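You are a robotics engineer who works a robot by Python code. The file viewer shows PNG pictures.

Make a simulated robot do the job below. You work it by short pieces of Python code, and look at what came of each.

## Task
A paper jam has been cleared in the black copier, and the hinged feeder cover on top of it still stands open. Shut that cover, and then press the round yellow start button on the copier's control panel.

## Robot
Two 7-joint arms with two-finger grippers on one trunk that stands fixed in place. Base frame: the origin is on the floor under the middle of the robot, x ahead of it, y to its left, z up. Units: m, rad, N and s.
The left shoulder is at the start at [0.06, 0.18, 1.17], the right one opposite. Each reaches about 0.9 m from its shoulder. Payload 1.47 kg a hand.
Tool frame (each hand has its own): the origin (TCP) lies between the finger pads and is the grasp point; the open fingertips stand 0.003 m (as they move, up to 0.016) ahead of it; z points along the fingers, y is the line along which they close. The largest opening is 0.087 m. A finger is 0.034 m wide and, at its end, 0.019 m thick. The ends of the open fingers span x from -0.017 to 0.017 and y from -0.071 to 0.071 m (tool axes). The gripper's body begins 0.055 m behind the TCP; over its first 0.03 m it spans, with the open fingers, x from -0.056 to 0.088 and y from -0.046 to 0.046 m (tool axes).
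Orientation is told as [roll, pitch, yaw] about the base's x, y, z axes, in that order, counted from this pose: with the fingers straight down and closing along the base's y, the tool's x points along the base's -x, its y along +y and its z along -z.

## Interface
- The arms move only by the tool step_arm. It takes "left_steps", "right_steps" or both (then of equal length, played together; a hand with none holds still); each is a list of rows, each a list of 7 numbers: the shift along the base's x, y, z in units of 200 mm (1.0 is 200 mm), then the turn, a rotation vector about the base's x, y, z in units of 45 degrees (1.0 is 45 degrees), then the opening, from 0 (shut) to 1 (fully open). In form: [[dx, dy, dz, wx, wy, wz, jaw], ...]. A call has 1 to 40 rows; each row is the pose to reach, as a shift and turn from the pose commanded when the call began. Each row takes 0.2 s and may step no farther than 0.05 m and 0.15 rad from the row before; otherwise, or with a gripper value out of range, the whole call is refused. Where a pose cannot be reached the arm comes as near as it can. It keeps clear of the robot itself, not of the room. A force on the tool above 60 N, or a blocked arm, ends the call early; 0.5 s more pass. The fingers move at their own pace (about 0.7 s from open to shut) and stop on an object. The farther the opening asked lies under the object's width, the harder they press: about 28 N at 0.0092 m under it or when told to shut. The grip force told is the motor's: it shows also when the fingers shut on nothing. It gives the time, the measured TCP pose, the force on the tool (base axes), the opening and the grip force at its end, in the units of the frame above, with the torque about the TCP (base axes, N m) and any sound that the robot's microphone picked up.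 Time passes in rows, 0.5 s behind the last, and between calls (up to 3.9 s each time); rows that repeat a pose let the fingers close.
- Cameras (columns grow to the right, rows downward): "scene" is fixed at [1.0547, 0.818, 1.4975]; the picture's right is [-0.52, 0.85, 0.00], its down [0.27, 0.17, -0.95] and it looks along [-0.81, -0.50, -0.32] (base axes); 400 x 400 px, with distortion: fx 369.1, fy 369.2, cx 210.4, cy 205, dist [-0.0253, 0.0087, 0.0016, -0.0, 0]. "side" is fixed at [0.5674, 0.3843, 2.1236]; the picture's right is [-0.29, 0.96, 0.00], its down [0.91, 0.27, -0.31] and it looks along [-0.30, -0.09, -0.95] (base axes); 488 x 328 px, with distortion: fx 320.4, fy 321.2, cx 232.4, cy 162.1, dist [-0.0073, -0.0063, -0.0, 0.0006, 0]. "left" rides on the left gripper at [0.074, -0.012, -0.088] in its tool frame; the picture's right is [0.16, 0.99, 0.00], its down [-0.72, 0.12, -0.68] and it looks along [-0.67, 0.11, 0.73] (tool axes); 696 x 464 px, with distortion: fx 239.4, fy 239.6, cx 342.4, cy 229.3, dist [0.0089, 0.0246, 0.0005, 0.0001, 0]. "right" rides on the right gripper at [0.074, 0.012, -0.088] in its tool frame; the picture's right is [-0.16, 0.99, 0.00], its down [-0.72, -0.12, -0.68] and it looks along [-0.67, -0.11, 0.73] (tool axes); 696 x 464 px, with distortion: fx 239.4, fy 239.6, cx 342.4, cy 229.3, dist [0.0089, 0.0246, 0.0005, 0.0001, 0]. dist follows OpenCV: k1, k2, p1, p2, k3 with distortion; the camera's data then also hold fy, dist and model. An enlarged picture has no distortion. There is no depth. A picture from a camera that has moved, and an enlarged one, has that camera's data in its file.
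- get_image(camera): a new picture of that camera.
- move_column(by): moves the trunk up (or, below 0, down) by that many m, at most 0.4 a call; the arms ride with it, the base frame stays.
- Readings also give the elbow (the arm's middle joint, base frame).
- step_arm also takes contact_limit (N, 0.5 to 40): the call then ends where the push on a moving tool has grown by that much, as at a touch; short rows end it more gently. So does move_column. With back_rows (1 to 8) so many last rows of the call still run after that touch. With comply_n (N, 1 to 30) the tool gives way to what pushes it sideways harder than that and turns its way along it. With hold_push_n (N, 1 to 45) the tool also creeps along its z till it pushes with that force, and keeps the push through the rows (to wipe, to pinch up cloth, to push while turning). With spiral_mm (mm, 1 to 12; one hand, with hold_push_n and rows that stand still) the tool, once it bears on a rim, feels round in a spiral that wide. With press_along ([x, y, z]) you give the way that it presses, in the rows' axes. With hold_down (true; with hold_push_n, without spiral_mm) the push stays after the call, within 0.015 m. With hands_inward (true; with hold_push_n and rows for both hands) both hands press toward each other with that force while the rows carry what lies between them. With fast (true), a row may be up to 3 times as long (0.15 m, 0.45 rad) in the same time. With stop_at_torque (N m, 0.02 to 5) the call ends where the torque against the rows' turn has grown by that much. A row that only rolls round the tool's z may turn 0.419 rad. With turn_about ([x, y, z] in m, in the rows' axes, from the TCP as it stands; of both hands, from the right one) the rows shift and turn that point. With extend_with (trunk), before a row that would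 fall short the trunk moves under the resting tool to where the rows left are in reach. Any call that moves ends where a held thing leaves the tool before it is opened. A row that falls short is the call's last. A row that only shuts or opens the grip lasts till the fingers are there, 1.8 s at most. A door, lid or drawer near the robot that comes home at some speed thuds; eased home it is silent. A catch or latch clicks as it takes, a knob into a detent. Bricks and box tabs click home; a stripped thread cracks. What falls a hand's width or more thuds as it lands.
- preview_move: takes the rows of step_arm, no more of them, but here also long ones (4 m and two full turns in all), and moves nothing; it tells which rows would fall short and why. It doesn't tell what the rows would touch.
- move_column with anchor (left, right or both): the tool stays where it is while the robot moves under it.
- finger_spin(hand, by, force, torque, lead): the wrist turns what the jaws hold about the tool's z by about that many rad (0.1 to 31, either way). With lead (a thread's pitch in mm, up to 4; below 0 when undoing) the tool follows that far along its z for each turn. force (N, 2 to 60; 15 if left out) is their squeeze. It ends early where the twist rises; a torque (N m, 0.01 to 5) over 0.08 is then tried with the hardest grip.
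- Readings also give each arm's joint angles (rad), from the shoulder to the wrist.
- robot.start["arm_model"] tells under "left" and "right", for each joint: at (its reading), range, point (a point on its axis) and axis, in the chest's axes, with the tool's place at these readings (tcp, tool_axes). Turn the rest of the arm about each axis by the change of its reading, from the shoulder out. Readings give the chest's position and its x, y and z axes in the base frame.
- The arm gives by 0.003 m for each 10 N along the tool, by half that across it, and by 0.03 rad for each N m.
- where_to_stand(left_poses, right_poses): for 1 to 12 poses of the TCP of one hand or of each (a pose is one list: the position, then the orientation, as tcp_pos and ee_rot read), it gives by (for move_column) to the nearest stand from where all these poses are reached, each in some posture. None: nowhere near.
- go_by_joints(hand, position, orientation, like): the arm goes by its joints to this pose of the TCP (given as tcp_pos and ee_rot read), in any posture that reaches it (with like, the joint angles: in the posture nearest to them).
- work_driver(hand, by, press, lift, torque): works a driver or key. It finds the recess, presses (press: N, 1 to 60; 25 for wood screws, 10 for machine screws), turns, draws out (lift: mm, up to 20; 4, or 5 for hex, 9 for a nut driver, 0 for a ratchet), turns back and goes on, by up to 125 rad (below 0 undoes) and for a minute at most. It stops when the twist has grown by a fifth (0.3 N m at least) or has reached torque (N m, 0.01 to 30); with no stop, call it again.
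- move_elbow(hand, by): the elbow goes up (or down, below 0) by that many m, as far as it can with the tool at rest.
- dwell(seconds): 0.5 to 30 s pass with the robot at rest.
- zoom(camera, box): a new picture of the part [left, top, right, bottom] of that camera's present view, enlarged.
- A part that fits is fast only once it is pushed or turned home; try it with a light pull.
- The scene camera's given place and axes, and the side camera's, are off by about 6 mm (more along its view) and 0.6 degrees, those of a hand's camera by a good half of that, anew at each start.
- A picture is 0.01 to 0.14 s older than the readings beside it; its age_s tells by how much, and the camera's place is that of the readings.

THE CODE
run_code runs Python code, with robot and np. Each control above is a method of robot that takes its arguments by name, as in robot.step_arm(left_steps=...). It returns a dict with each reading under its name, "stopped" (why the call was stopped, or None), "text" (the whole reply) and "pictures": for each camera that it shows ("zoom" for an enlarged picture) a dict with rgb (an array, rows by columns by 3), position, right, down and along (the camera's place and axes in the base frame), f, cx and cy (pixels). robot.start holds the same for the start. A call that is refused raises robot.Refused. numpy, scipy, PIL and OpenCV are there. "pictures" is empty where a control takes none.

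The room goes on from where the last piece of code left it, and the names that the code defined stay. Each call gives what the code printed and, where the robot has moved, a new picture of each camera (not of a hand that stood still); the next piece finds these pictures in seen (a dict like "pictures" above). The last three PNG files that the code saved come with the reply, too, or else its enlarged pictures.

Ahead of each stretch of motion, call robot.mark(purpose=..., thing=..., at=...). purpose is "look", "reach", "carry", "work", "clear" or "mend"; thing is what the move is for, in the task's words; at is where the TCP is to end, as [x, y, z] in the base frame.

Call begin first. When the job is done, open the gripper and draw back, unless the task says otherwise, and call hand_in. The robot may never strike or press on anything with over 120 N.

Request:
begin()

```text
The code runs in /workdir/runs/start0.
time: 0.0
left_tcp_pos: [0.3076, 0.4353, 1.4708]
left_ee_rot: [0.0, 0.001, -0.002]
left_force: [0.4, 0.4, -0.1]
left_wrist_torque: [-0.02, 0.01, -0.01]
left_width: 0.0871
left_finger_force: 0.0
left_joint angles: [0.682, -0.18, 0.297, 1.271, -0.286, 1.894, -0.499]
left_elbow: [0.0426, 0.2786, 1.5223]
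right_tcp_pos: [0.3218, 0.0172, 1.479]
right_ee_rot: [0.001, -0.001, -0.002]
right_force: [-0.7, -0.3, -0.4]
right_wrist_torque: [0.01, -0.01, 0.02]
right_width: 0.0868
right_finger_force: 0.0
right_joint angles: [-0.908, 0.199, 0.038, 1.325, -0.222, 1.901, 0.904]
right_elbow: [0.1262, -0.2172, 1.5289]
trunk travel left (down, up): [-0.169, 0.061]
chest position: [0.0303, 0.0004, 1.1699]
chest axes: [[1.0, 0.0, 0.0], [0.0, 1.0, 0.0], [0.0, 0.0, 1.0]]
at 0 s; pictures: scene, right, left, side
```

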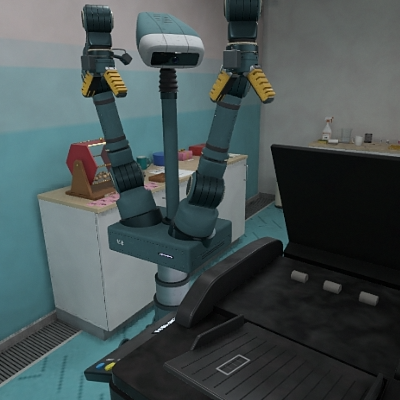

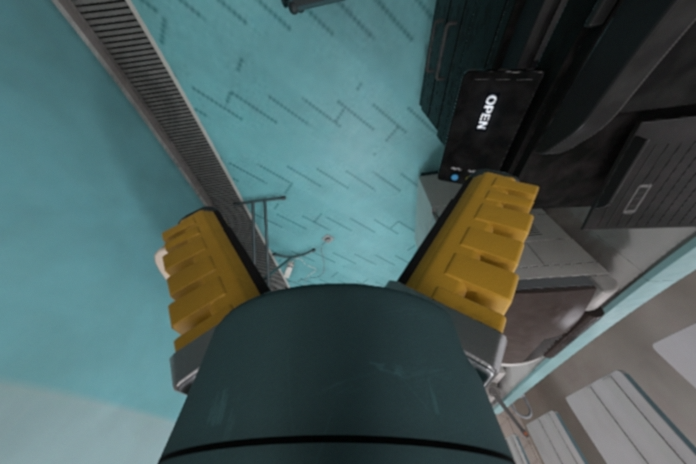

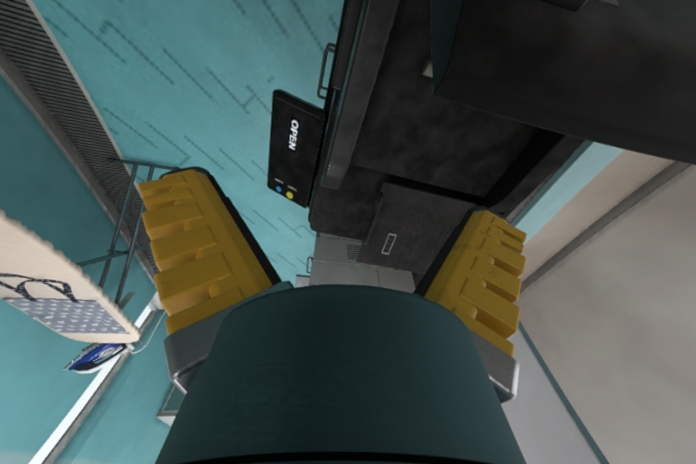

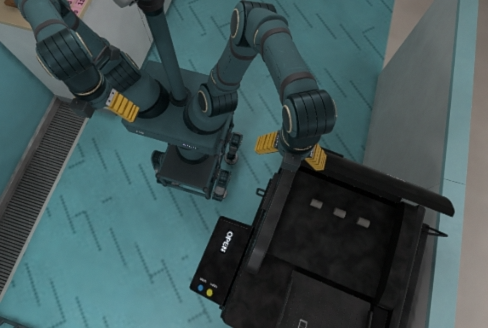

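```python
from PIL import Image
import cv2
def save(p,name,gamma=0.55,scale=1):
    im=(255*(p['rgb']/255.0)**gamma).astype(np.uint8)
    I=Image.fromarray(im)
    if scale!=1: I=I.resize((int(I.width*scale),int(I.height*scale)),Image.LANCZOS)
    I.save(name)
for k,p in robot.start['pictures'].items():
    print(k,{a:b for a,b in p.items() if a!='rgb'})
z1=robot.zoom(camera='scene',box=[170,120,400,350])['pictures']['zoom']
z2=robot.zoom(camera='side',box=[240,120,480,328])['pictures']['zoom']
z3=robot.zoom(camera='left',box=[250,0,696,300])['pictures']['zoom']
for z in (z1,z2,z3): print(z['rgb'].shape,{a:b for a,b in z.items() if a!='rgb'})
save(z1,'a.png');save(z2,'b.png');save(z3,'c.png')
print(robot.start['arm_model'])
```

```text
scene {'position': array([1.0547, 0.818 , 1.4975]), 'right': array([-0.5243,  0.8515,  0.    ]), 'down': array([ 0.2698,  0.1661, -0.9485]), 'along': array([-0.8077, -0.4973, -0.3168]), 'f': 369.1, 'cx': 210.4, 'cy': 205.0, 'fy': 369.2, 'dist': array([-0.0253,  0.0087,  0.0016, -0.    ,  0.    ]), 'model': 'radial', 'age_s': 0.097}
right {'position': array([0.2442, 0.0289, 1.5671]), 'right': array([0.1577, 0.9875, 0.0018]), 'down': array([ 0.7233, -0.1167,  0.6806]), 'along': array([ 0.6723, -0.106 , -0.7326]), 'f': 239.4, 'cx': 342.4, 'cy': 229.3, 'fy': 239.6, 'dist': array([0.0089, 0.0246, 0.0005, 0.0001, 0.    ]), 'model': 'radial', 'age_s': 0.054}
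left {'position': array([0.2367, 0.4236, 1.5581]), 'right': array([-0.1577,  0.9875, -0.    ]), 'down': array([0.7235, 0.1155, 0.6806]), 'along': array([ 0.6721,  0.1073, -0.7327]), 'f': 239.4, 'cx': 342.4, 'cy': 229.3, 'fy': 239.6, 'dist': array([0.0089, 0.0246, 0.0005, 0.0001, 0.    ]), 'model': 'radial', 'age_s': 0.037}
side {'position': array([0.5674, 0.3843, 2.1236]), 'right': array([-0.289 ,  0.9573,  0.    ]), 'down': array([ 0.9092,  0.2745, -0.3129]), 'along': array([-0.2996, -0.0904, -0.9498]), 'f': 320.4, 'cx': 232.4, 'cy': 162.1, 'fy': 321.2, 'dist': array([-0.0073, -0.0063, -0.    ,  0.0006,  0.    ]), 'model': 'radial', 'age_s': 0.076}
(400, 400, 3) {'position': array([1.0547, 0.818 , 1.4975]), 'right': array([-0.5243,  0.8515,  0.    ]), 'down': array([ 0.2698,  0.1661, -0.9485]), 'along': array([-0.8077, -0.4973, -0.3168]), 'f': 637.3, 'cx': 69.9, 'cy': 148.1, 'age_s': 0.097}
(327, 488, 3) {'position': array([0.5674, 0.3843, 2.1236]), 'right': array([-0.289 ,  0.9573,  0.    ]), 'down': array([ 0.9092,  0.2745, -0.3129]), 'along': array([-0.2996, -0.0904, -0.9498]), 'f': 500.8, 'cx': 82.4, 'cy': 66.0, 'age_s': 0.076}
(460, 696, 3) {'position': array([0.2367, 0.4236, 1.5581]), 'right': array([-0.1577,  0.9875, -0.    ]), 'down': array([0.7235, 0.1155, 0.6806]), 'along': array([ 0.6721,  0.1073, -0.7327]), 'f': 376.5, 'cx': 168.2, 'cy': 349.0, 'age_s': 0.037}
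{'left': {'at': [0.6819, -0.18029, 0.29636, 1.27112, -0.28606, 1.89455, -0.49829], 'range': [[-2.25147, 2.25147], [-1.46608, 2.05949], [-2.56563, 2.56563], [0.03491, 2.56563], [-2.86234, 2.86234], [-2.00713, 2.00713], [-3.00197, 3.00197]], 'point': [[0.03, 0.1229, -0.1556], [0.03, 0.1797, 0.0], [0.0148, 0.2049, 0.1052], [0.0136, 0.279, 0.3518], [0.0881, 0.3315, 0.4202], [0.2783, 0.435, 0.4929], [0.2783, 0.435, 0.4229]], 'axis': [[0.0, 0.3429, 0.9394], [-0.6303, 0.7293, -0.2662], [0.1392, -0.2312, -0.9629], [-0.3797, 0.8856, -0.2675], [-0.8328, -0.4531, -0.3181], [-0.478, 0.8784, 0.0], [0.0, 0.0, 1.0]], 'slides': [False, False, False, False, False, False, False], 'tcp': [0.2783, 0.435, 0.3005], 'tool_axes': [[-1.0, 0.0, 0.0], [0.0, 1.0, 0.0], [0.0, 0.0, -1.0]]}, 'right': {'at': [-0.90722, 0.19862, 0.03927, 1.32383, -0.22131, 1.89979, 0.90478], 'range': [[-2.25147, 2.25147], [-1.46608, 2.05949], [-2.56563, 2.56563], [0.03491, 2.56563], [-2.86234, 2.86234], [-2.00713, 2.00713], [-3.00197, 3.00197]], 'point': [[0.03, -0.1229, -0.1556], [0.03, -0.1797, 0.0], [0.0433, -0.2005, 0.1064], [0.0957, -0.2183, 0.3579], [0.1578, -0.1527, 0.4273], [0.2914, 0.0173, 0.5011], [0.2914, 0.0173, 0.4311]], 'axis': [[0.0, 0.3429, -0.9394], [-0.7878, 0.5786, 0.2112], [0.1216, -0.1901, 0.9742], [-0.8109, 0.547, 0.2079], [0.5848, 0.7441, 0.3232], [-0.7863, 0.6178, 0.0002], [-0.0002, 0.0001, -1.0]], 'slides': [False, False, False, False, False, False, False], 'tcp': [0.2913, 0.0173, 0.3087], 'tool_axes': [[-1.0, -0.0001, 0.0002], [-0.0001, 1.0, 0.0001], [-0.0002, 0.0001, -1.0]]}}
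at 0 s; pictures: a.png, b.png, c.png
```

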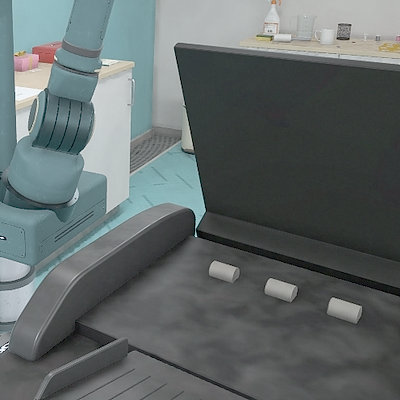

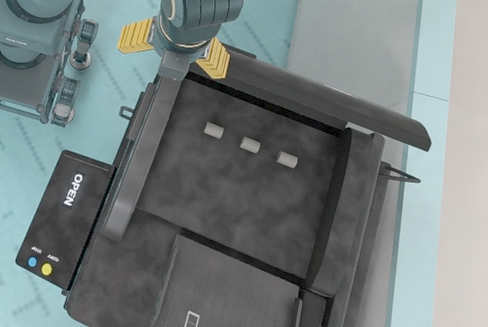

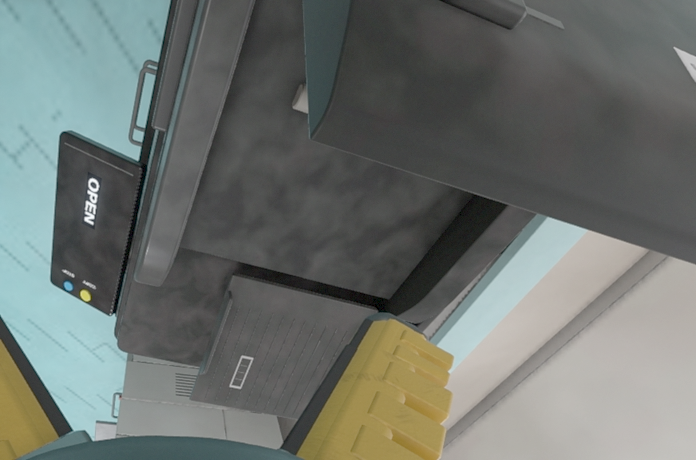

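```python
S=robot.start['pictures']
save(S['left'],'a.png',0.5,2);save(S['side'],'b.png',0.5,3);save(S['scene'],'c.png',0.5,3)
```

```text
at 0 s; pictures: a.png, b.png, c.png
```

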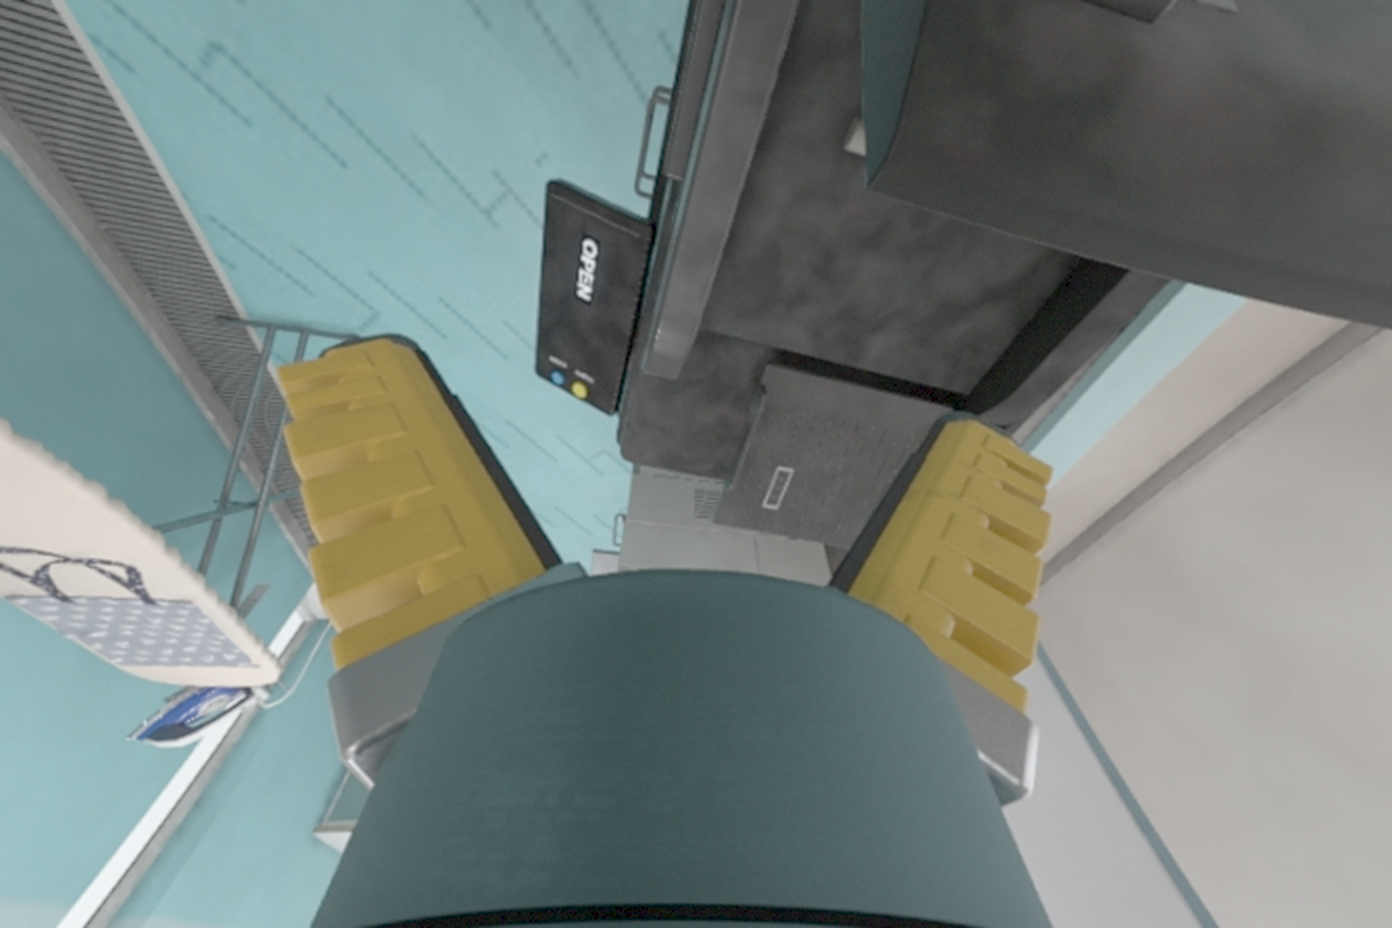

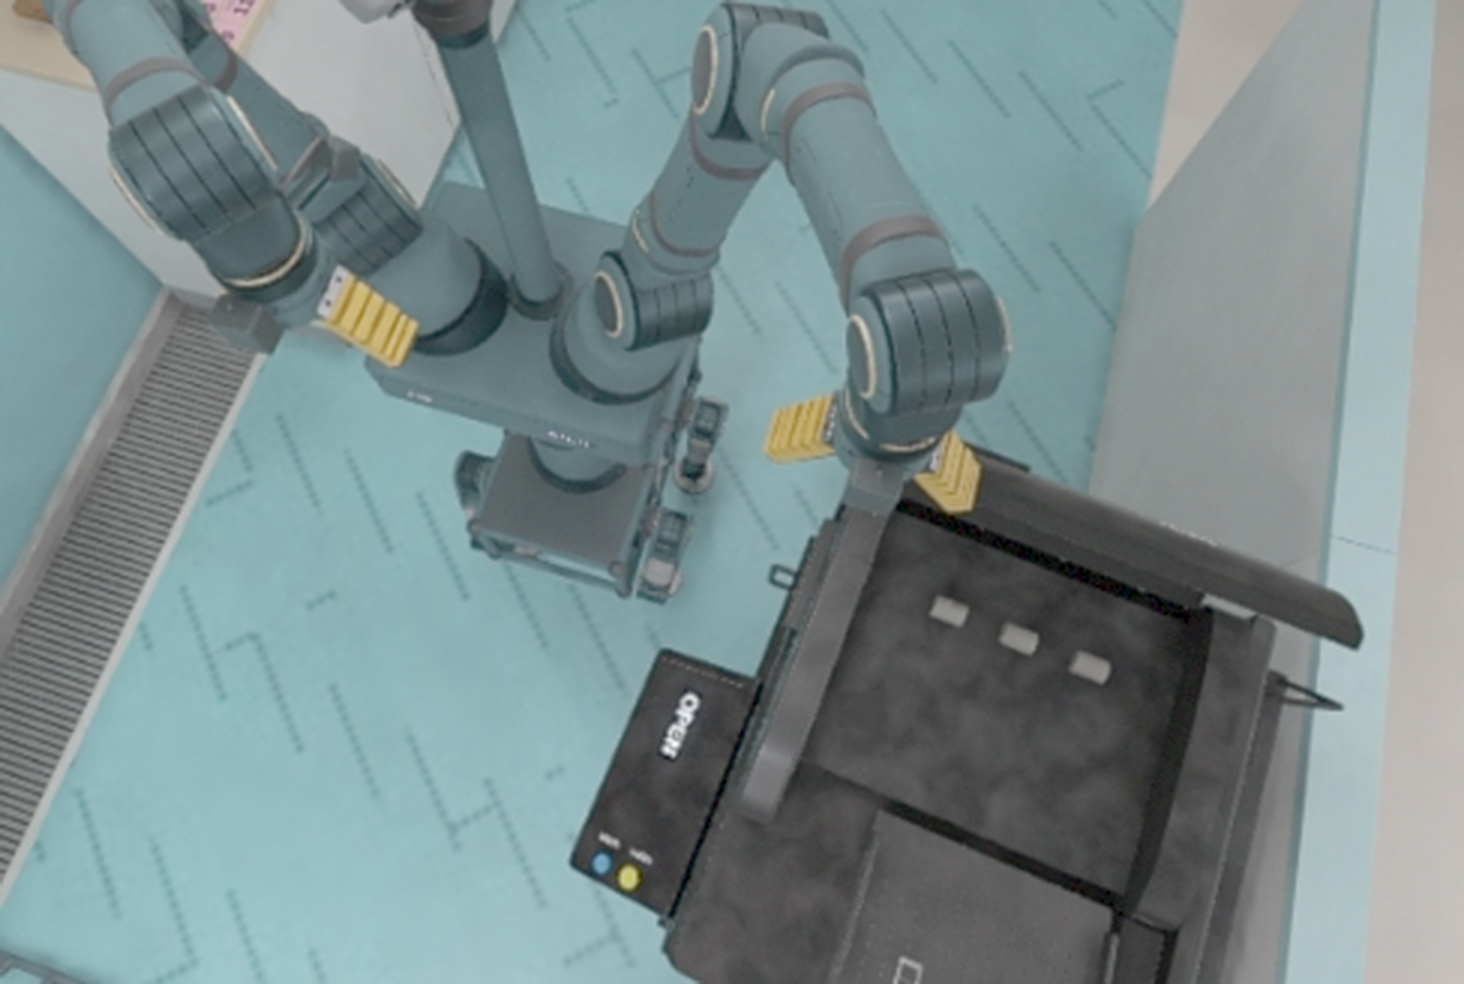

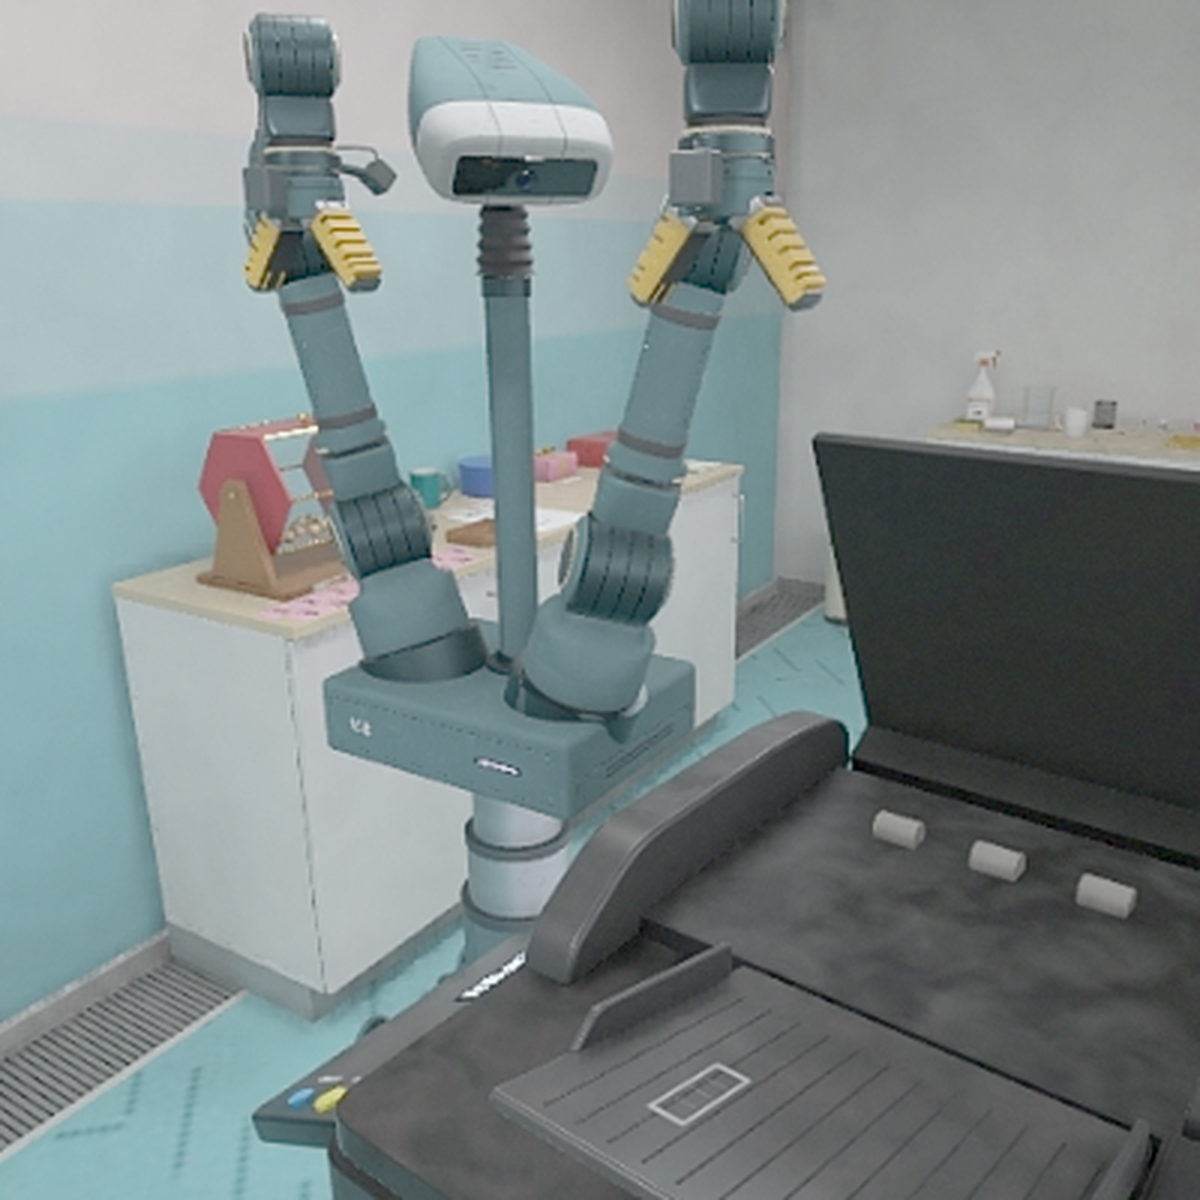

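```python
def ray(p,u,v):
    fy=p.get('fy',p['f'])
    if 'dist' in p and p['dist'] is not None:
        K=np.array([[p['f'],0,p['cx']],[0,fy,p['cy']],[0,0,1]])
        x,y=cv2.undistortPoints(np.array([[[u,v]]],float),K,np.array(p['dist'],float))[0,0]
    else:
        x=(u-p['cx'])/p['f'];y=(v-p['cy'])/fy
    d=np.array(p['along'])+x*np.array(p['right'])+y*np.array(p['down'])
    return np.array(p['position']),d/np.linalg.norm(d)
def tri(*obs):
    A=np.zeros((3,3));b=np.zeros(3);R=[ray(*o) for o in obs]
    for o,d in R:
        M=np.eye(3)-np.outer(d,d);A+=M;b+=M@o
    X=np.linalg.solve(A,b)
    return X,[round(float(np.linalg.norm(np.cross(X-o,d))),4) for o,d in R]
def proj(p,X):
    X=np.atleast_2d(X)-p['position']
    z=X@p['along'];x=X@p['right']/z;y=X@p['down']/z
    if 'dist' in p:
        k1,k2,p1,p2,k3=p['dist'];r2=x*x+y*y
        s=1+k1*r2+k2*r2*r2
        x,y=x*s+2*p1*x*y+p2*(r2+2*x*x),y*s+p1*(r2+2*y*y)+2*p2*x*y
    return np.c_[p['cx']+p['f']*x,p['cy']+p.get('fy',p['f'])*y]
def onplane(p,u,v,ax,val):
    o,d=ray(p,u,v);return o+d*(val-o[ax])/d[ax]
np.set_printoptions(precision=4,suppress=True)
L=lambda u,v:(S['left'],(u+.5)/2-.5,(v+.5)/2-.5)
D=lambda u,v:(S['side'],(u+.5)/3-.5,(v+.5)/3-.5)
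C=lambda u,v:(S['scene'],(u+.5)/3-.5,(v+.5)/3-.5)
print('yellow',tri(L(580,389),D(628,878),C(330,1100)))
print('blue',tri(L(558,377),D(600,863),C(300,1098),(S['right'],455,177)))
print('cover tip near',tri(L(868,188),C(816,437)))
print('roller1',tri(D(949,611),C(898,829)))
print('roller2',tri(D(1019,639),C(997,860)))
print('roller3',tri(D(1090,667),C(1106,895)))
print('tray label',tri(L(778,487),C(699,1093)))
print('bed corner',tri(L(703,331),C(645,918),D(803,762)))
print('panel corner',tri(L(537,373),C(255,1116),D(572,862)))
za=robot.zoom(camera='scene',box=[250,125,350,275])['pictures']['zoom']
zb=robot.zoom(camera='side',box=[360,160,470,240])['pictures']['zoom']
zc=robot.zoom(camera='right',box=[420,0,696,240])['pictures']['zoom']
save(za,'a.png',0.45,2.5);save(zb,'b.png',0.45,2.5);save(zc,'c.png',0.45,2)
```

```text
yellow (array([0.6621, 0.3351, 0.9664]), [0.002, 0.0045, 0.0064])
blue (array([0.6583, 0.2989, 0.9478]), [0.0022, 0.0044, 0.0071, 0.0011])
cover tip near (array([0.2728, 0.4981, 1.3612]), [0.0011, 0.0011])
roller1 (array([0.2913, 0.5924, 1.0652]), [0.0, 0.0])
roller2 (array([0.3003, 0.6718, 1.067 ]), [0.0006, 0.0006])
roller3 (array([0.3087, 0.7505, 1.0681]), [0.0016, 0.0016])
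tray label (array([0.6738, 0.6198, 1.1145]), [0.001, 0.001])
bed corner (array([0.4936, 0.4821, 1.061 ]), [0.0029, 0.0006, 0.0034])
panel corner (array([0.6697, 0.2647, 0.9263]), [0.004, 0.0066, 0.0029])
at 0 s; pictures: a.png, b.png, c.png
```

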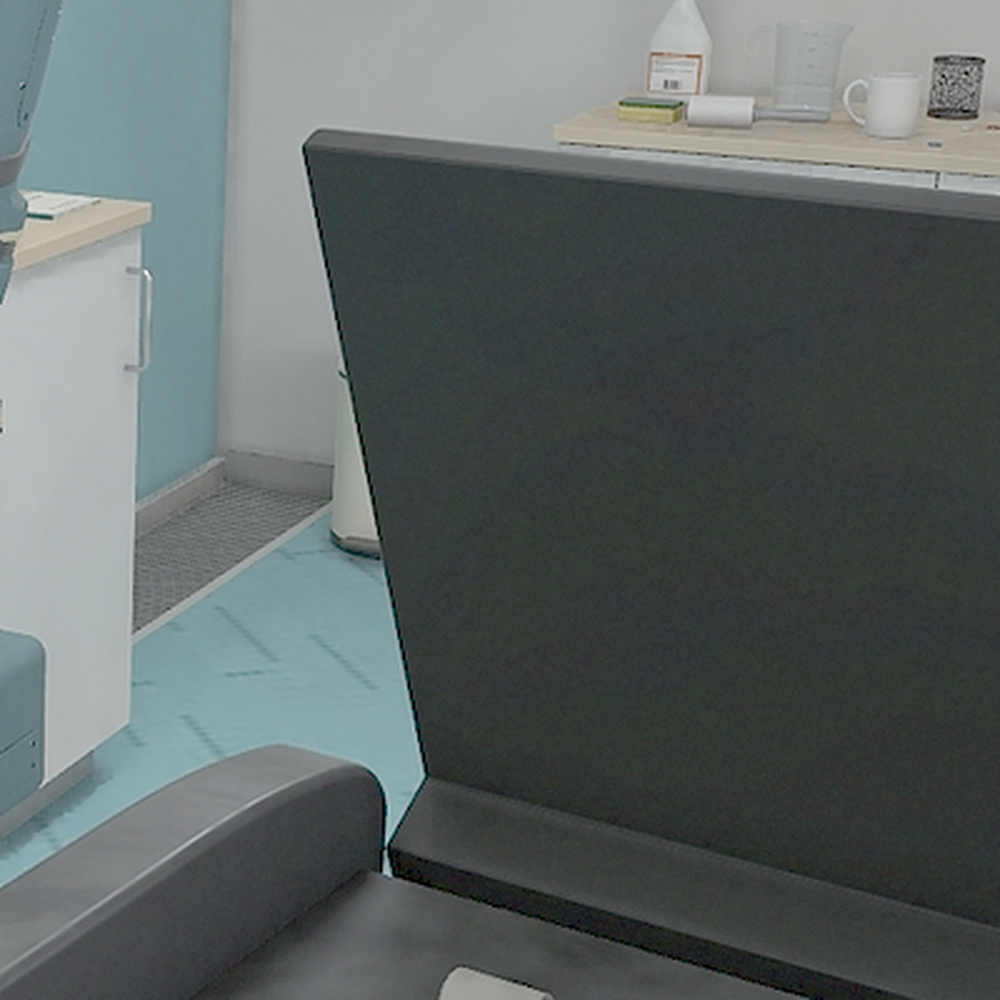

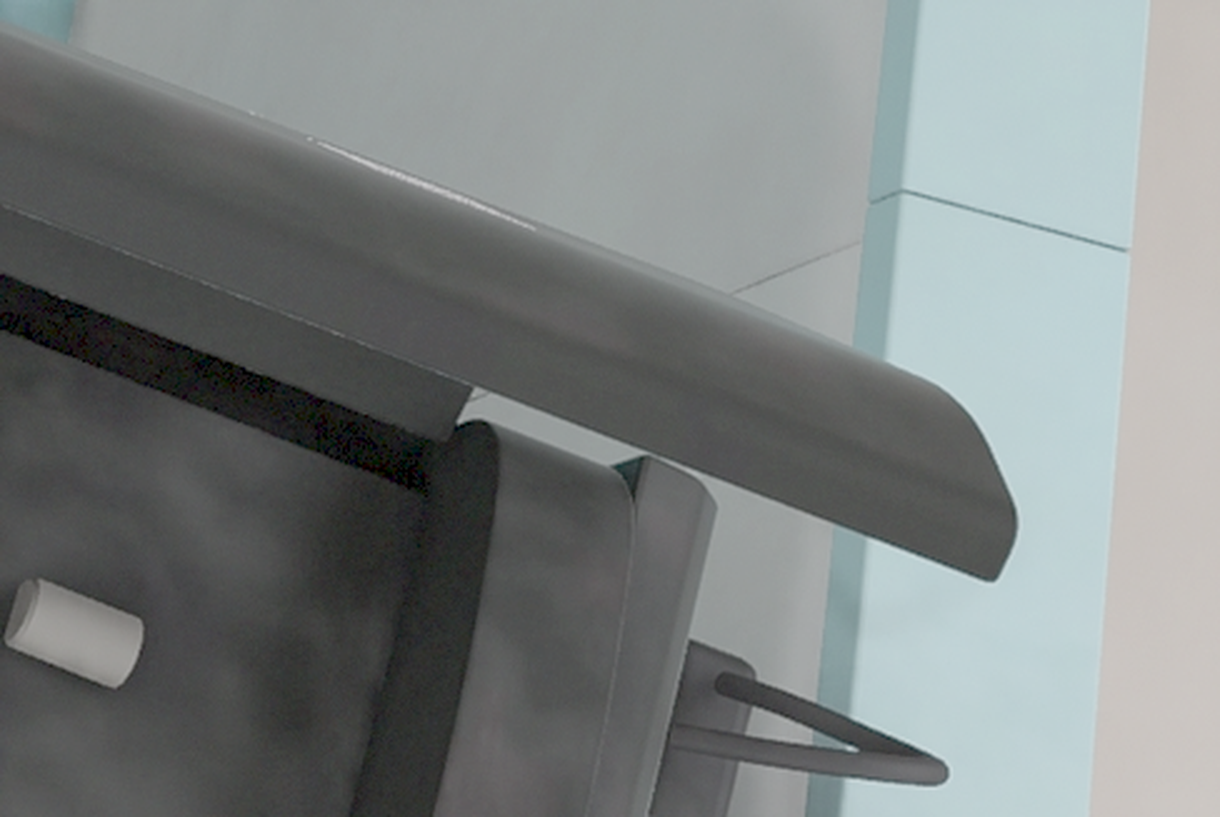

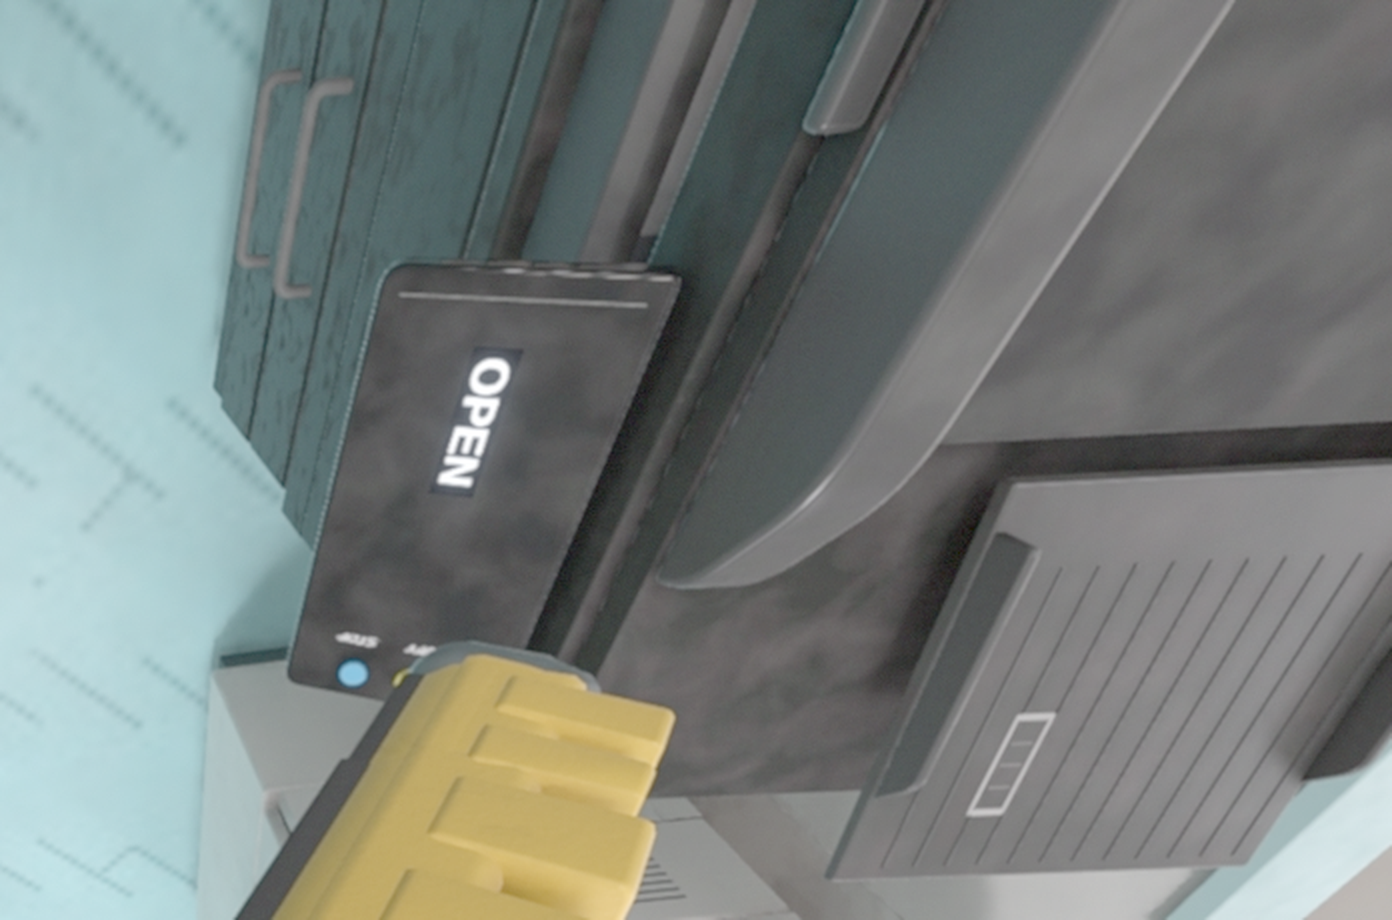

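```python
def hit(obs,n,c):
    o,d=ray(*obs);return o+d*(c-o@n)/(d@n)
Z=np.array([0,0,1.])
# yaw from edges
def edge(o1,o2,z):
    A=hit(o1,Z,z);B=hit(o2,Z,z);d=B-A;return A,B,np.degrees(np.arctan2(d[1],d[0]))
ZA=lambda u,v:(za,(u+.5)/2.5-.5,(v+.5)/2.5-.5)
ZB=lambda u,v:(zb,(u+.5)/2.5-.5,(v+.5)/2.5-.5)
ZC=lambda u,v:(zc,(u+.5)/2-.5,(v+.5)/2-.5)
print('tip edge left',edge(L(868,188),L(1390,327),1.361))
print('tip edge side',edge(ZB(0,205),ZB(995,581),1.361))
print('tip edge scene',edge(ZA(305,148),ZA(998,219),1.358))
print('bed edge side',edge(D(803,762),D(1120,895),1.06))
print('bed edge left',edge(L(703,331),L(968,396),1.06))
print('bed edge scene',edge(C(645,918),C(1140,1132),1.06))
print('bed back side',edge(ZB(0,330),ZB(425,492),1.06))
th=np.radians(-6.0)
U=np.array([np.cos(th),np.sin(th),0]);Aa=np.array([-np.sin(th),np.cos(th),0]);M=np.array([U,Aa,Z])
a0=(M@np.array([0.2728,0.4981,1.3612]))[1];print(a0)
for n,o in dict(tip_in=ZA(304,148),tip_out=ZA(318,129),inner=ZA(427,776),lip=ZA(388,848),lipb=ZA(392,878),bedback=ZA(368,871),Ltip=L(868,188),L1=L(885,160),L2=L(900,120),L3=L(915,60),L4=L(926,0),Lin=L(860,0)).items():
    print(n,M@hit(o,Aa,a0))
a1=(M@hit(ZB(995,581),Z,1.358))[1];print(a1)
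for n,o in dict(tip=ZB(995,581),t2=ZB(1017,525),t3=ZB(975,425),t4=ZB(935,383),lip=ZB(450,441),lipb=ZB(428,492)).items():
    print(n,M@hit(o,Aa,a1))
zd=robot.zoom(camera='left',box=[400,0,696,190])['pictures']['zoom']
ze=robot.zoom(camera='side',box=[280,130,380,200])['pictures']['zoom']
save(zd,'a.png',0.45,2);save(ze,'b.png',0.45,2.5);save(S['right'],'c.png',0.45,2)
```

```text
tip edge left (array([0.2732, 0.4972, 1.361 ]), array([0.2977, 0.7285, 1.361 ]), np.float64(83.96165603713904))
tip edge side (array([0.2835, 0.6158, 1.361 ]), array([0.3064, 0.8532, 1.361 ]), np.float64(84.5066397250254))
tip edge scene (array([0.2724, 0.4971, 1.358 ]), array([0.2822, 0.7187, 1.358 ]), np.float64(87.46762898302407))
bed edge side (array([0.4939, 0.4788, 1.06  ]), array([0.5272, 0.8237, 1.06  ]), np.float64(84.48600646693282))
bed edge left (array([0.4943, 0.4851, 1.06  ]), array([0.5305, 0.8305, 1.06  ]), np.float64(84.01187505935474))
bed edge scene (array([0.4921, 0.4819, 1.06  ]), array([0.5241, 0.8031, 1.06  ]), np.float64(84.30585123732004))
bed back side (array([0.2141, 0.7147, 1.06  ]), array([0.2276, 0.8572, 1.06  ]), np.float64(84.58336149404754))
0.5238867208623528
tip_in [0.2216 0.5239 1.3585]
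tip_out [0.2124 0.5239 1.3637]
inner [0.0865 0.5239 1.0778]
lip [0.1189 0.5239 1.0571]
lipb [0.1132 0.5239 1.0412]
bedback [0.136  0.5239 1.0534]
Ltip [0.2201 0.5239 1.3587]
L1 [0.2104 0.5239 1.3619]
L2 [0.1994 0.5239 1.3582]
L3 [0.1847 0.5239 1.3468]
L4 [0.1708 0.5239 1.3319]
Lin [0.1702 0.5239 1.2467]
0.88223224348331
tip [0.2143 0.8822 1.358 ]
t2 [0.2008 0.8822 1.362 ]
t3 [0.17   0.8822 1.3378]
t4 [0.1541 0.8822 1.3177]
lip [0.1148 0.8822 1.0543]
lipb [0.132  0.8822 1.0478]
at 0 s; pictures: a.png, b.png, c.png
```

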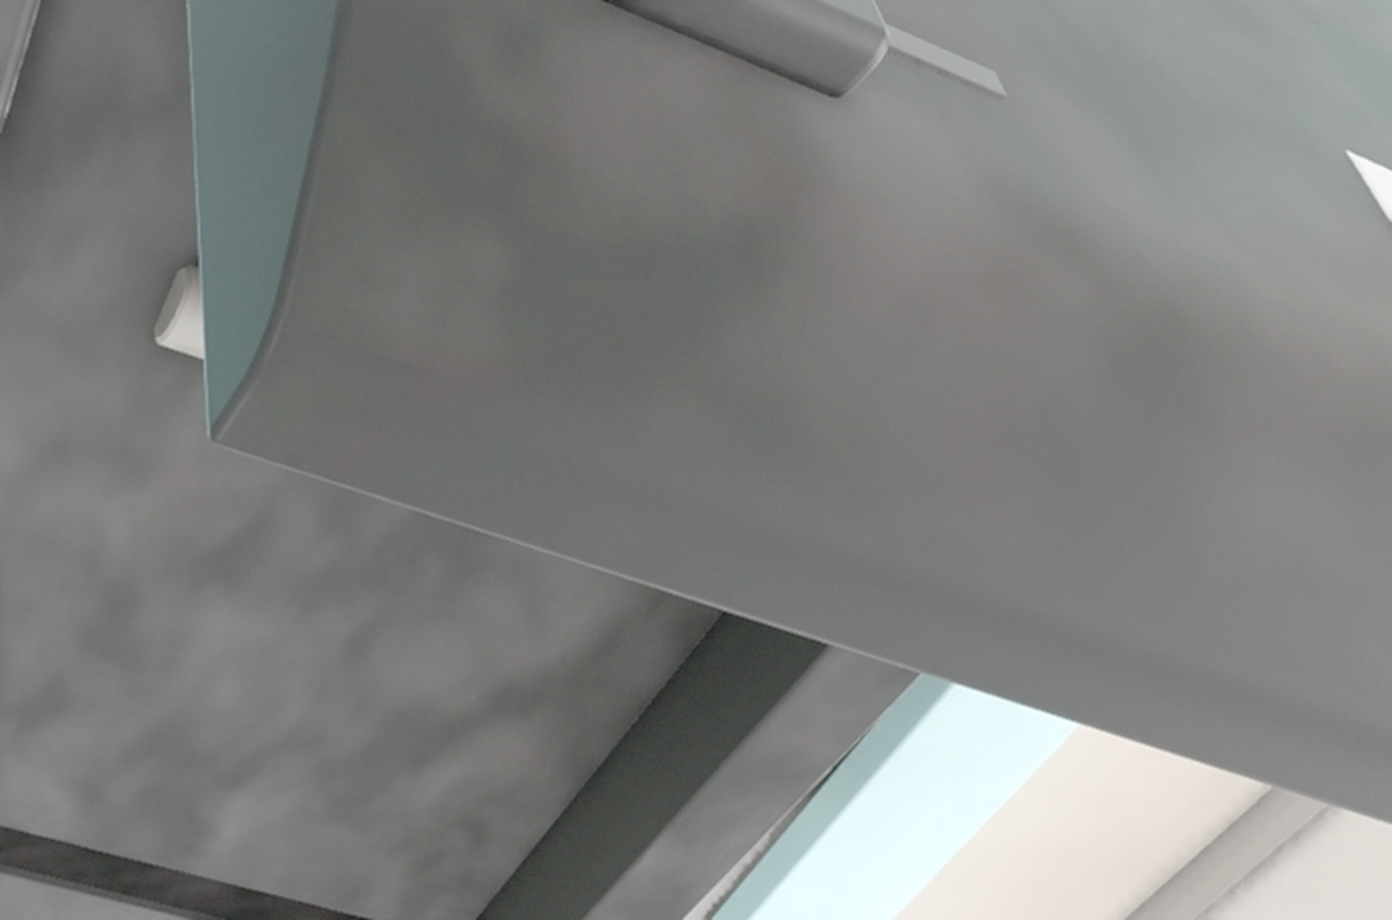

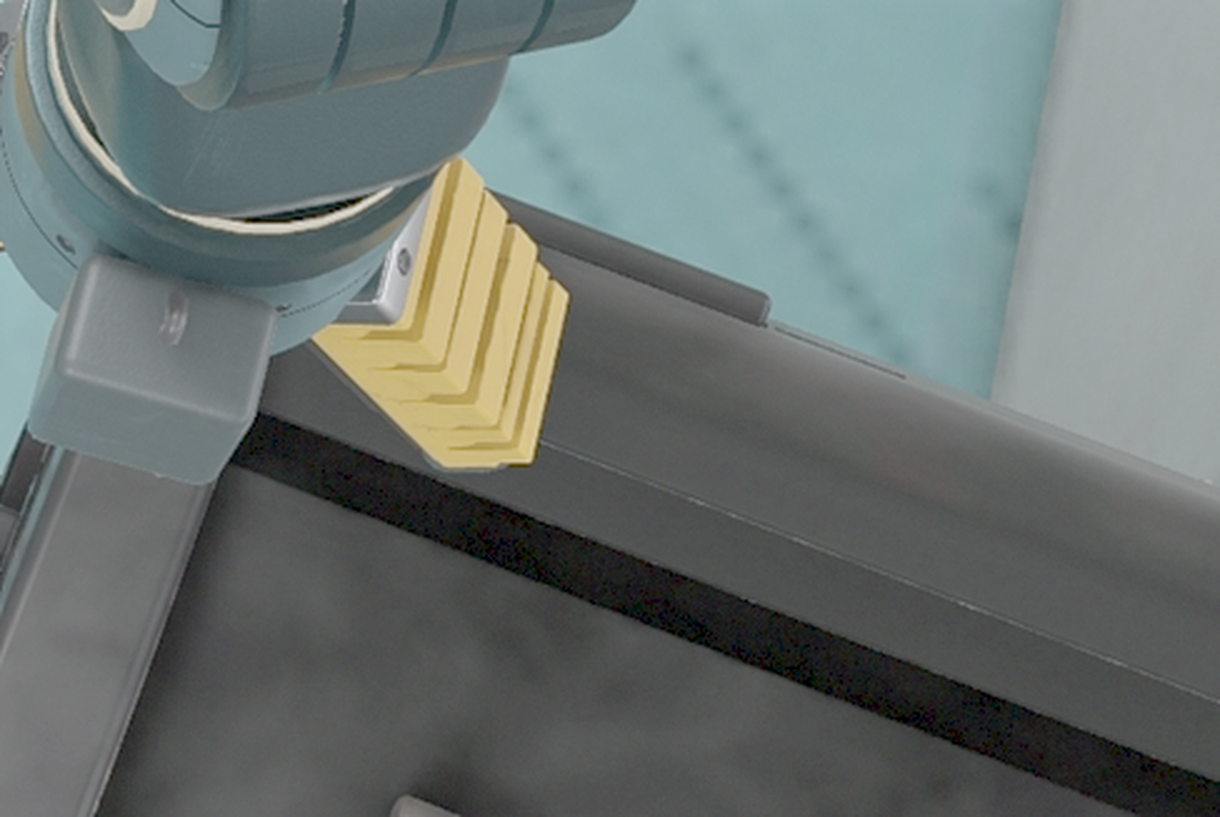

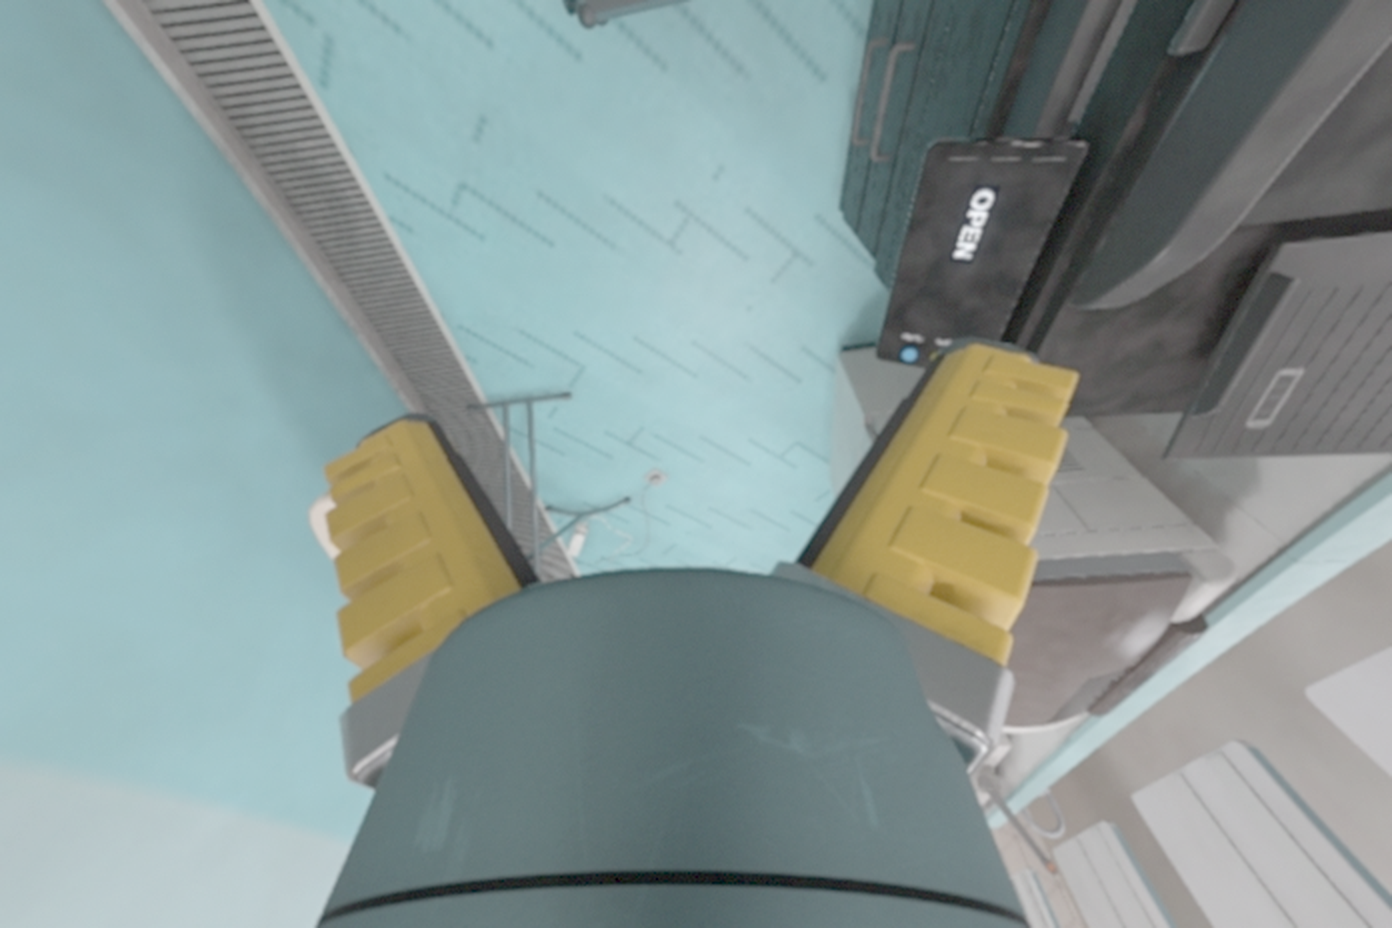

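```python
from scipy.spatial.transform import Rotation as Rot, Slerp
ZD=lambda u,v:(zd,(u+.5)/2-.5,(v+.5)/2-.5)
ZE=lambda u,v:(ze,(u+.5)/2.5-.5,(v+.5)/2.5-.5)
H=np.array([0.116,1.05]);phi0=np.radians(64.3)
def cov(X,phi=phi0):
    q=M@X;d=np.array([q[0],q[2]])-H
    return np.array([d@[np.cos(phi),np.sin(phi)],q[1],d@[-np.sin(phi),np.cos(phi)]])
def covW(s,a,h,phi):
    return M.T@np.array([H[0]+s*np.cos(phi)-h*np.sin(phi),a,H[1]+s*np.sin(phi)+h*np.cos(phi)])
for n,ob in dict(h1=(ZD(888,35),ZE(770,298)),h2=(ZD(840,96),ZE(765,325)),strip=(ZD(1005,96),ZE(905,377)),label=(ZD(1347,151),ZB(315,143))).items():
    X,e=tri(*ob);print(n,X,e,cov(X))
R0=np.diag([-1.,1,-1])
def Rof(rpy): return Rot.from_euler('xyz',rpy)
st=dict(robot.start)
def rows_from(poses,cur=None):
    p0,r0=cur if cur is not None else (np.array(st['left_tcp_pos']),Rof(st['left_ee_rot']))
    return [list((p-p0)/0.2)+list((r*r0.inv()).as_rotvec()/(np.pi/4))+[float(j)] for p,r,j in poses]
def ori(lean): # fingers lean toward +U
    return Rot.from_euler('z',th)*Rot.from_euler('y',-lean)
def toolz(r): return r.apply([0,0,-1.])
AC=0.69
lean0=np.radians(28)
r1=ori(lean0);print(toolz(r1))
tip=covW(0.272,AC,0.074+0.035,phi0);p1=tip-0.016*toolz(r1);print(tip,p1,M@p1)
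p0=np.array(st['left_tcp_pos']);r0=Rof(st['left_ee_rot'])
def bez(P,t):
    P=[np.array(p,float) for p in P]
    while len(P)>1: P=[(1-t)*a+t*b for a,b in zip(P[:-1],P[1:])]
    return P[0]
c1=M.T@np.array([0.125,0.66,1.46])
N=14;sl=Slerp([0,1],Rot.concatenate([r0,r1]))
poses=[]
for i in range(1,N+1):
    t=i/N;t=t*t*(3-2*t)*0.7+0.3*t
    poses.append((bez([p0,c1,p1],t),sl(t),max(0,1-i/6)))
    print(M@poses[-1][0],cov(poses[-1][0]))
rows=rows_from(poses)
print(np.linalg.norm(np.diff(np.array([[0]*7]+rows)[:,:3],axis=0),axis=1)*0.2)
arc=[]
for k in range(1,17):
    ph=phi0*(1-k/16);r=ori(lean0*(1-k/16));arc.append((covW(0.272,AC,0.076,ph)-0.016*toolz(r),r,0))
print(robot.preview_move(left_steps=rows_from(poses+arc))['text'])
```

```text
h1 [0.2147 0.5835 1.3297] [0.0001, 0.0001] [0.2679 0.6027 0.0884]
h2 [0.2212 0.5836 1.328 ] [0.0005, 0.0005] [0.2691 0.6035 0.0818]
strip [0.2163 0.6213 1.3106] [0.0001, 0.0001] [0.2496 0.6405 0.0823]
label [0.2099 0.7204 1.2748] [0.0002, 0.0002] [0.2101 0.7384 0.0818]
[ 0.4669 -0.0491 -0.8829]
[0.2071 0.672  1.3424] [0.1996 0.6728 1.3565] [0.1282 0.69   1.3565]
[0.252  0.4772 1.47  ] [0.4374 0.4772 0.0596]
[0.2392 0.4958 1.4684] [0.4305 0.4958 0.0704]
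[0.2236 0.5188 1.4656] [0.4212 0.5188 0.0833]
[0.2066 0.5443 1.4613] [0.4099 0.5443 0.0967]
[0.1896 0.5704 1.4551] [0.3969 0.5704 0.1094]
[0.1736 0.5957 1.4469] [0.3827 0.5957 0.1202]
[0.1597 0.6188 1.4368] [0.3675 0.6188 0.1284]
[0.1483 0.6388 1.425 ] [0.3519 0.6388 0.1336]
[0.1396 0.6554 1.4119] [0.3364 0.6554 0.1357]
[0.1338 0.6682 1.3983] [0.3215 0.6682 0.135 ]
[0.1303 0.6776 1.3849] [0.308  0.6776 0.1324]
[0.1286 0.684  1.3728] [0.2963 0.684  0.1286]
[0.1282 0.6879 1.3629] [0.2873 0.6879 0.1248]
[0.1282 0.69   1.3565] [0.2815 0.69   0.1219]
[0.0148 0.0226 0.0279 0.0309 0.0318 0.031  0.0288 0.0259 0.0228 0.0197
 0.0167 0.0138 0.0106 0.0068]
every row is in reach
at 0 s; pictures: scene, side
```

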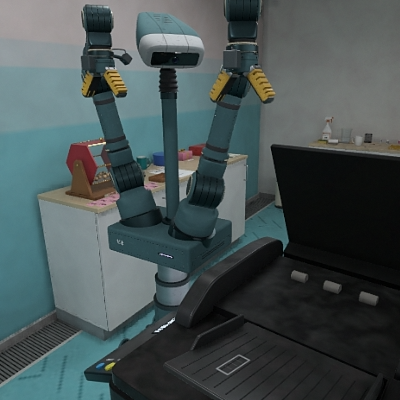

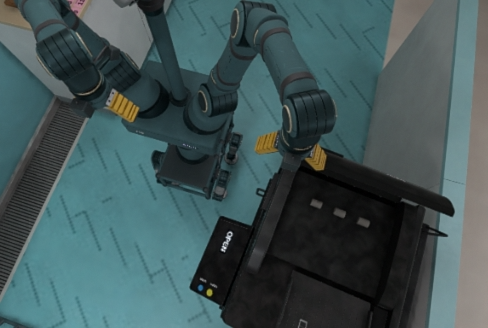

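```python
SC=0.255
tip=covW(SC,AC,0.112,phi0);p1=tip-0.016*toolz(r1)
c1=M.T@np.array([0.115,0.66,1.46])
N=13;poses=[]
for i in range(1,N+1):
    t=i/N;t=t*t*(3-2*t)*0.7+0.3*t
    poses.append((bez([p0,c1,p1],t),sl(t),max(0,1-i/5)))
robot.mark(purpose='reach',thing='feeder cover',at=[float(x) for x in p1])
st=robot.step_arm(left_steps=rows_from(poses));print(st['text'],p1)
```

```text
time: 3.1
left_tcp_pos: [0.19, 0.6742, 1.3412]
left_ee_rot: [-0.004, -0.488, -0.099]
left_force: [0.1, 0.2, 0.6]
left_wrist_torque: [-0.01, -0.01, -0.04]
left_width: 0.0002
left_finger_force: 19.1
left_joint angles: [0.965, 0.031, -0.513, 1.257, 0.471, 1.525, -1.607]
left_elbow: [0.0683, 0.3461, 1.4957]
right_tcp_pos: [0.3218, 0.0172, 1.4791]
right_ee_rot: [0.001, -0.001, -0.002]
right_force: [-0.5, -0.3, -0.5]
right_wrist_torque: [0.0, 0.02, -0.01]
right_width: 0.0868
right_finger_force: 0.0
right_joint angles: [-0.908, 0.199, 0.04, 1.323, -0.222, 1.901, 0.904]
right_elbow: [0.1262, -0.2172, 1.5289]
left joints allow a turn about the tool's z of: [1.396, -4.538]
trunk travel left (down, up): [-0.169, 0.061]
chest position: [0.0303, 0.0004, 1.1699]
chest axes: [[1.0, 0.0, 0.0], [0.0, 1.0, 0.0], [0.0, 0.0, 1.0]] [0.1896 0.6739 1.3425]
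at 3 s; pictures: scene, left, side
```

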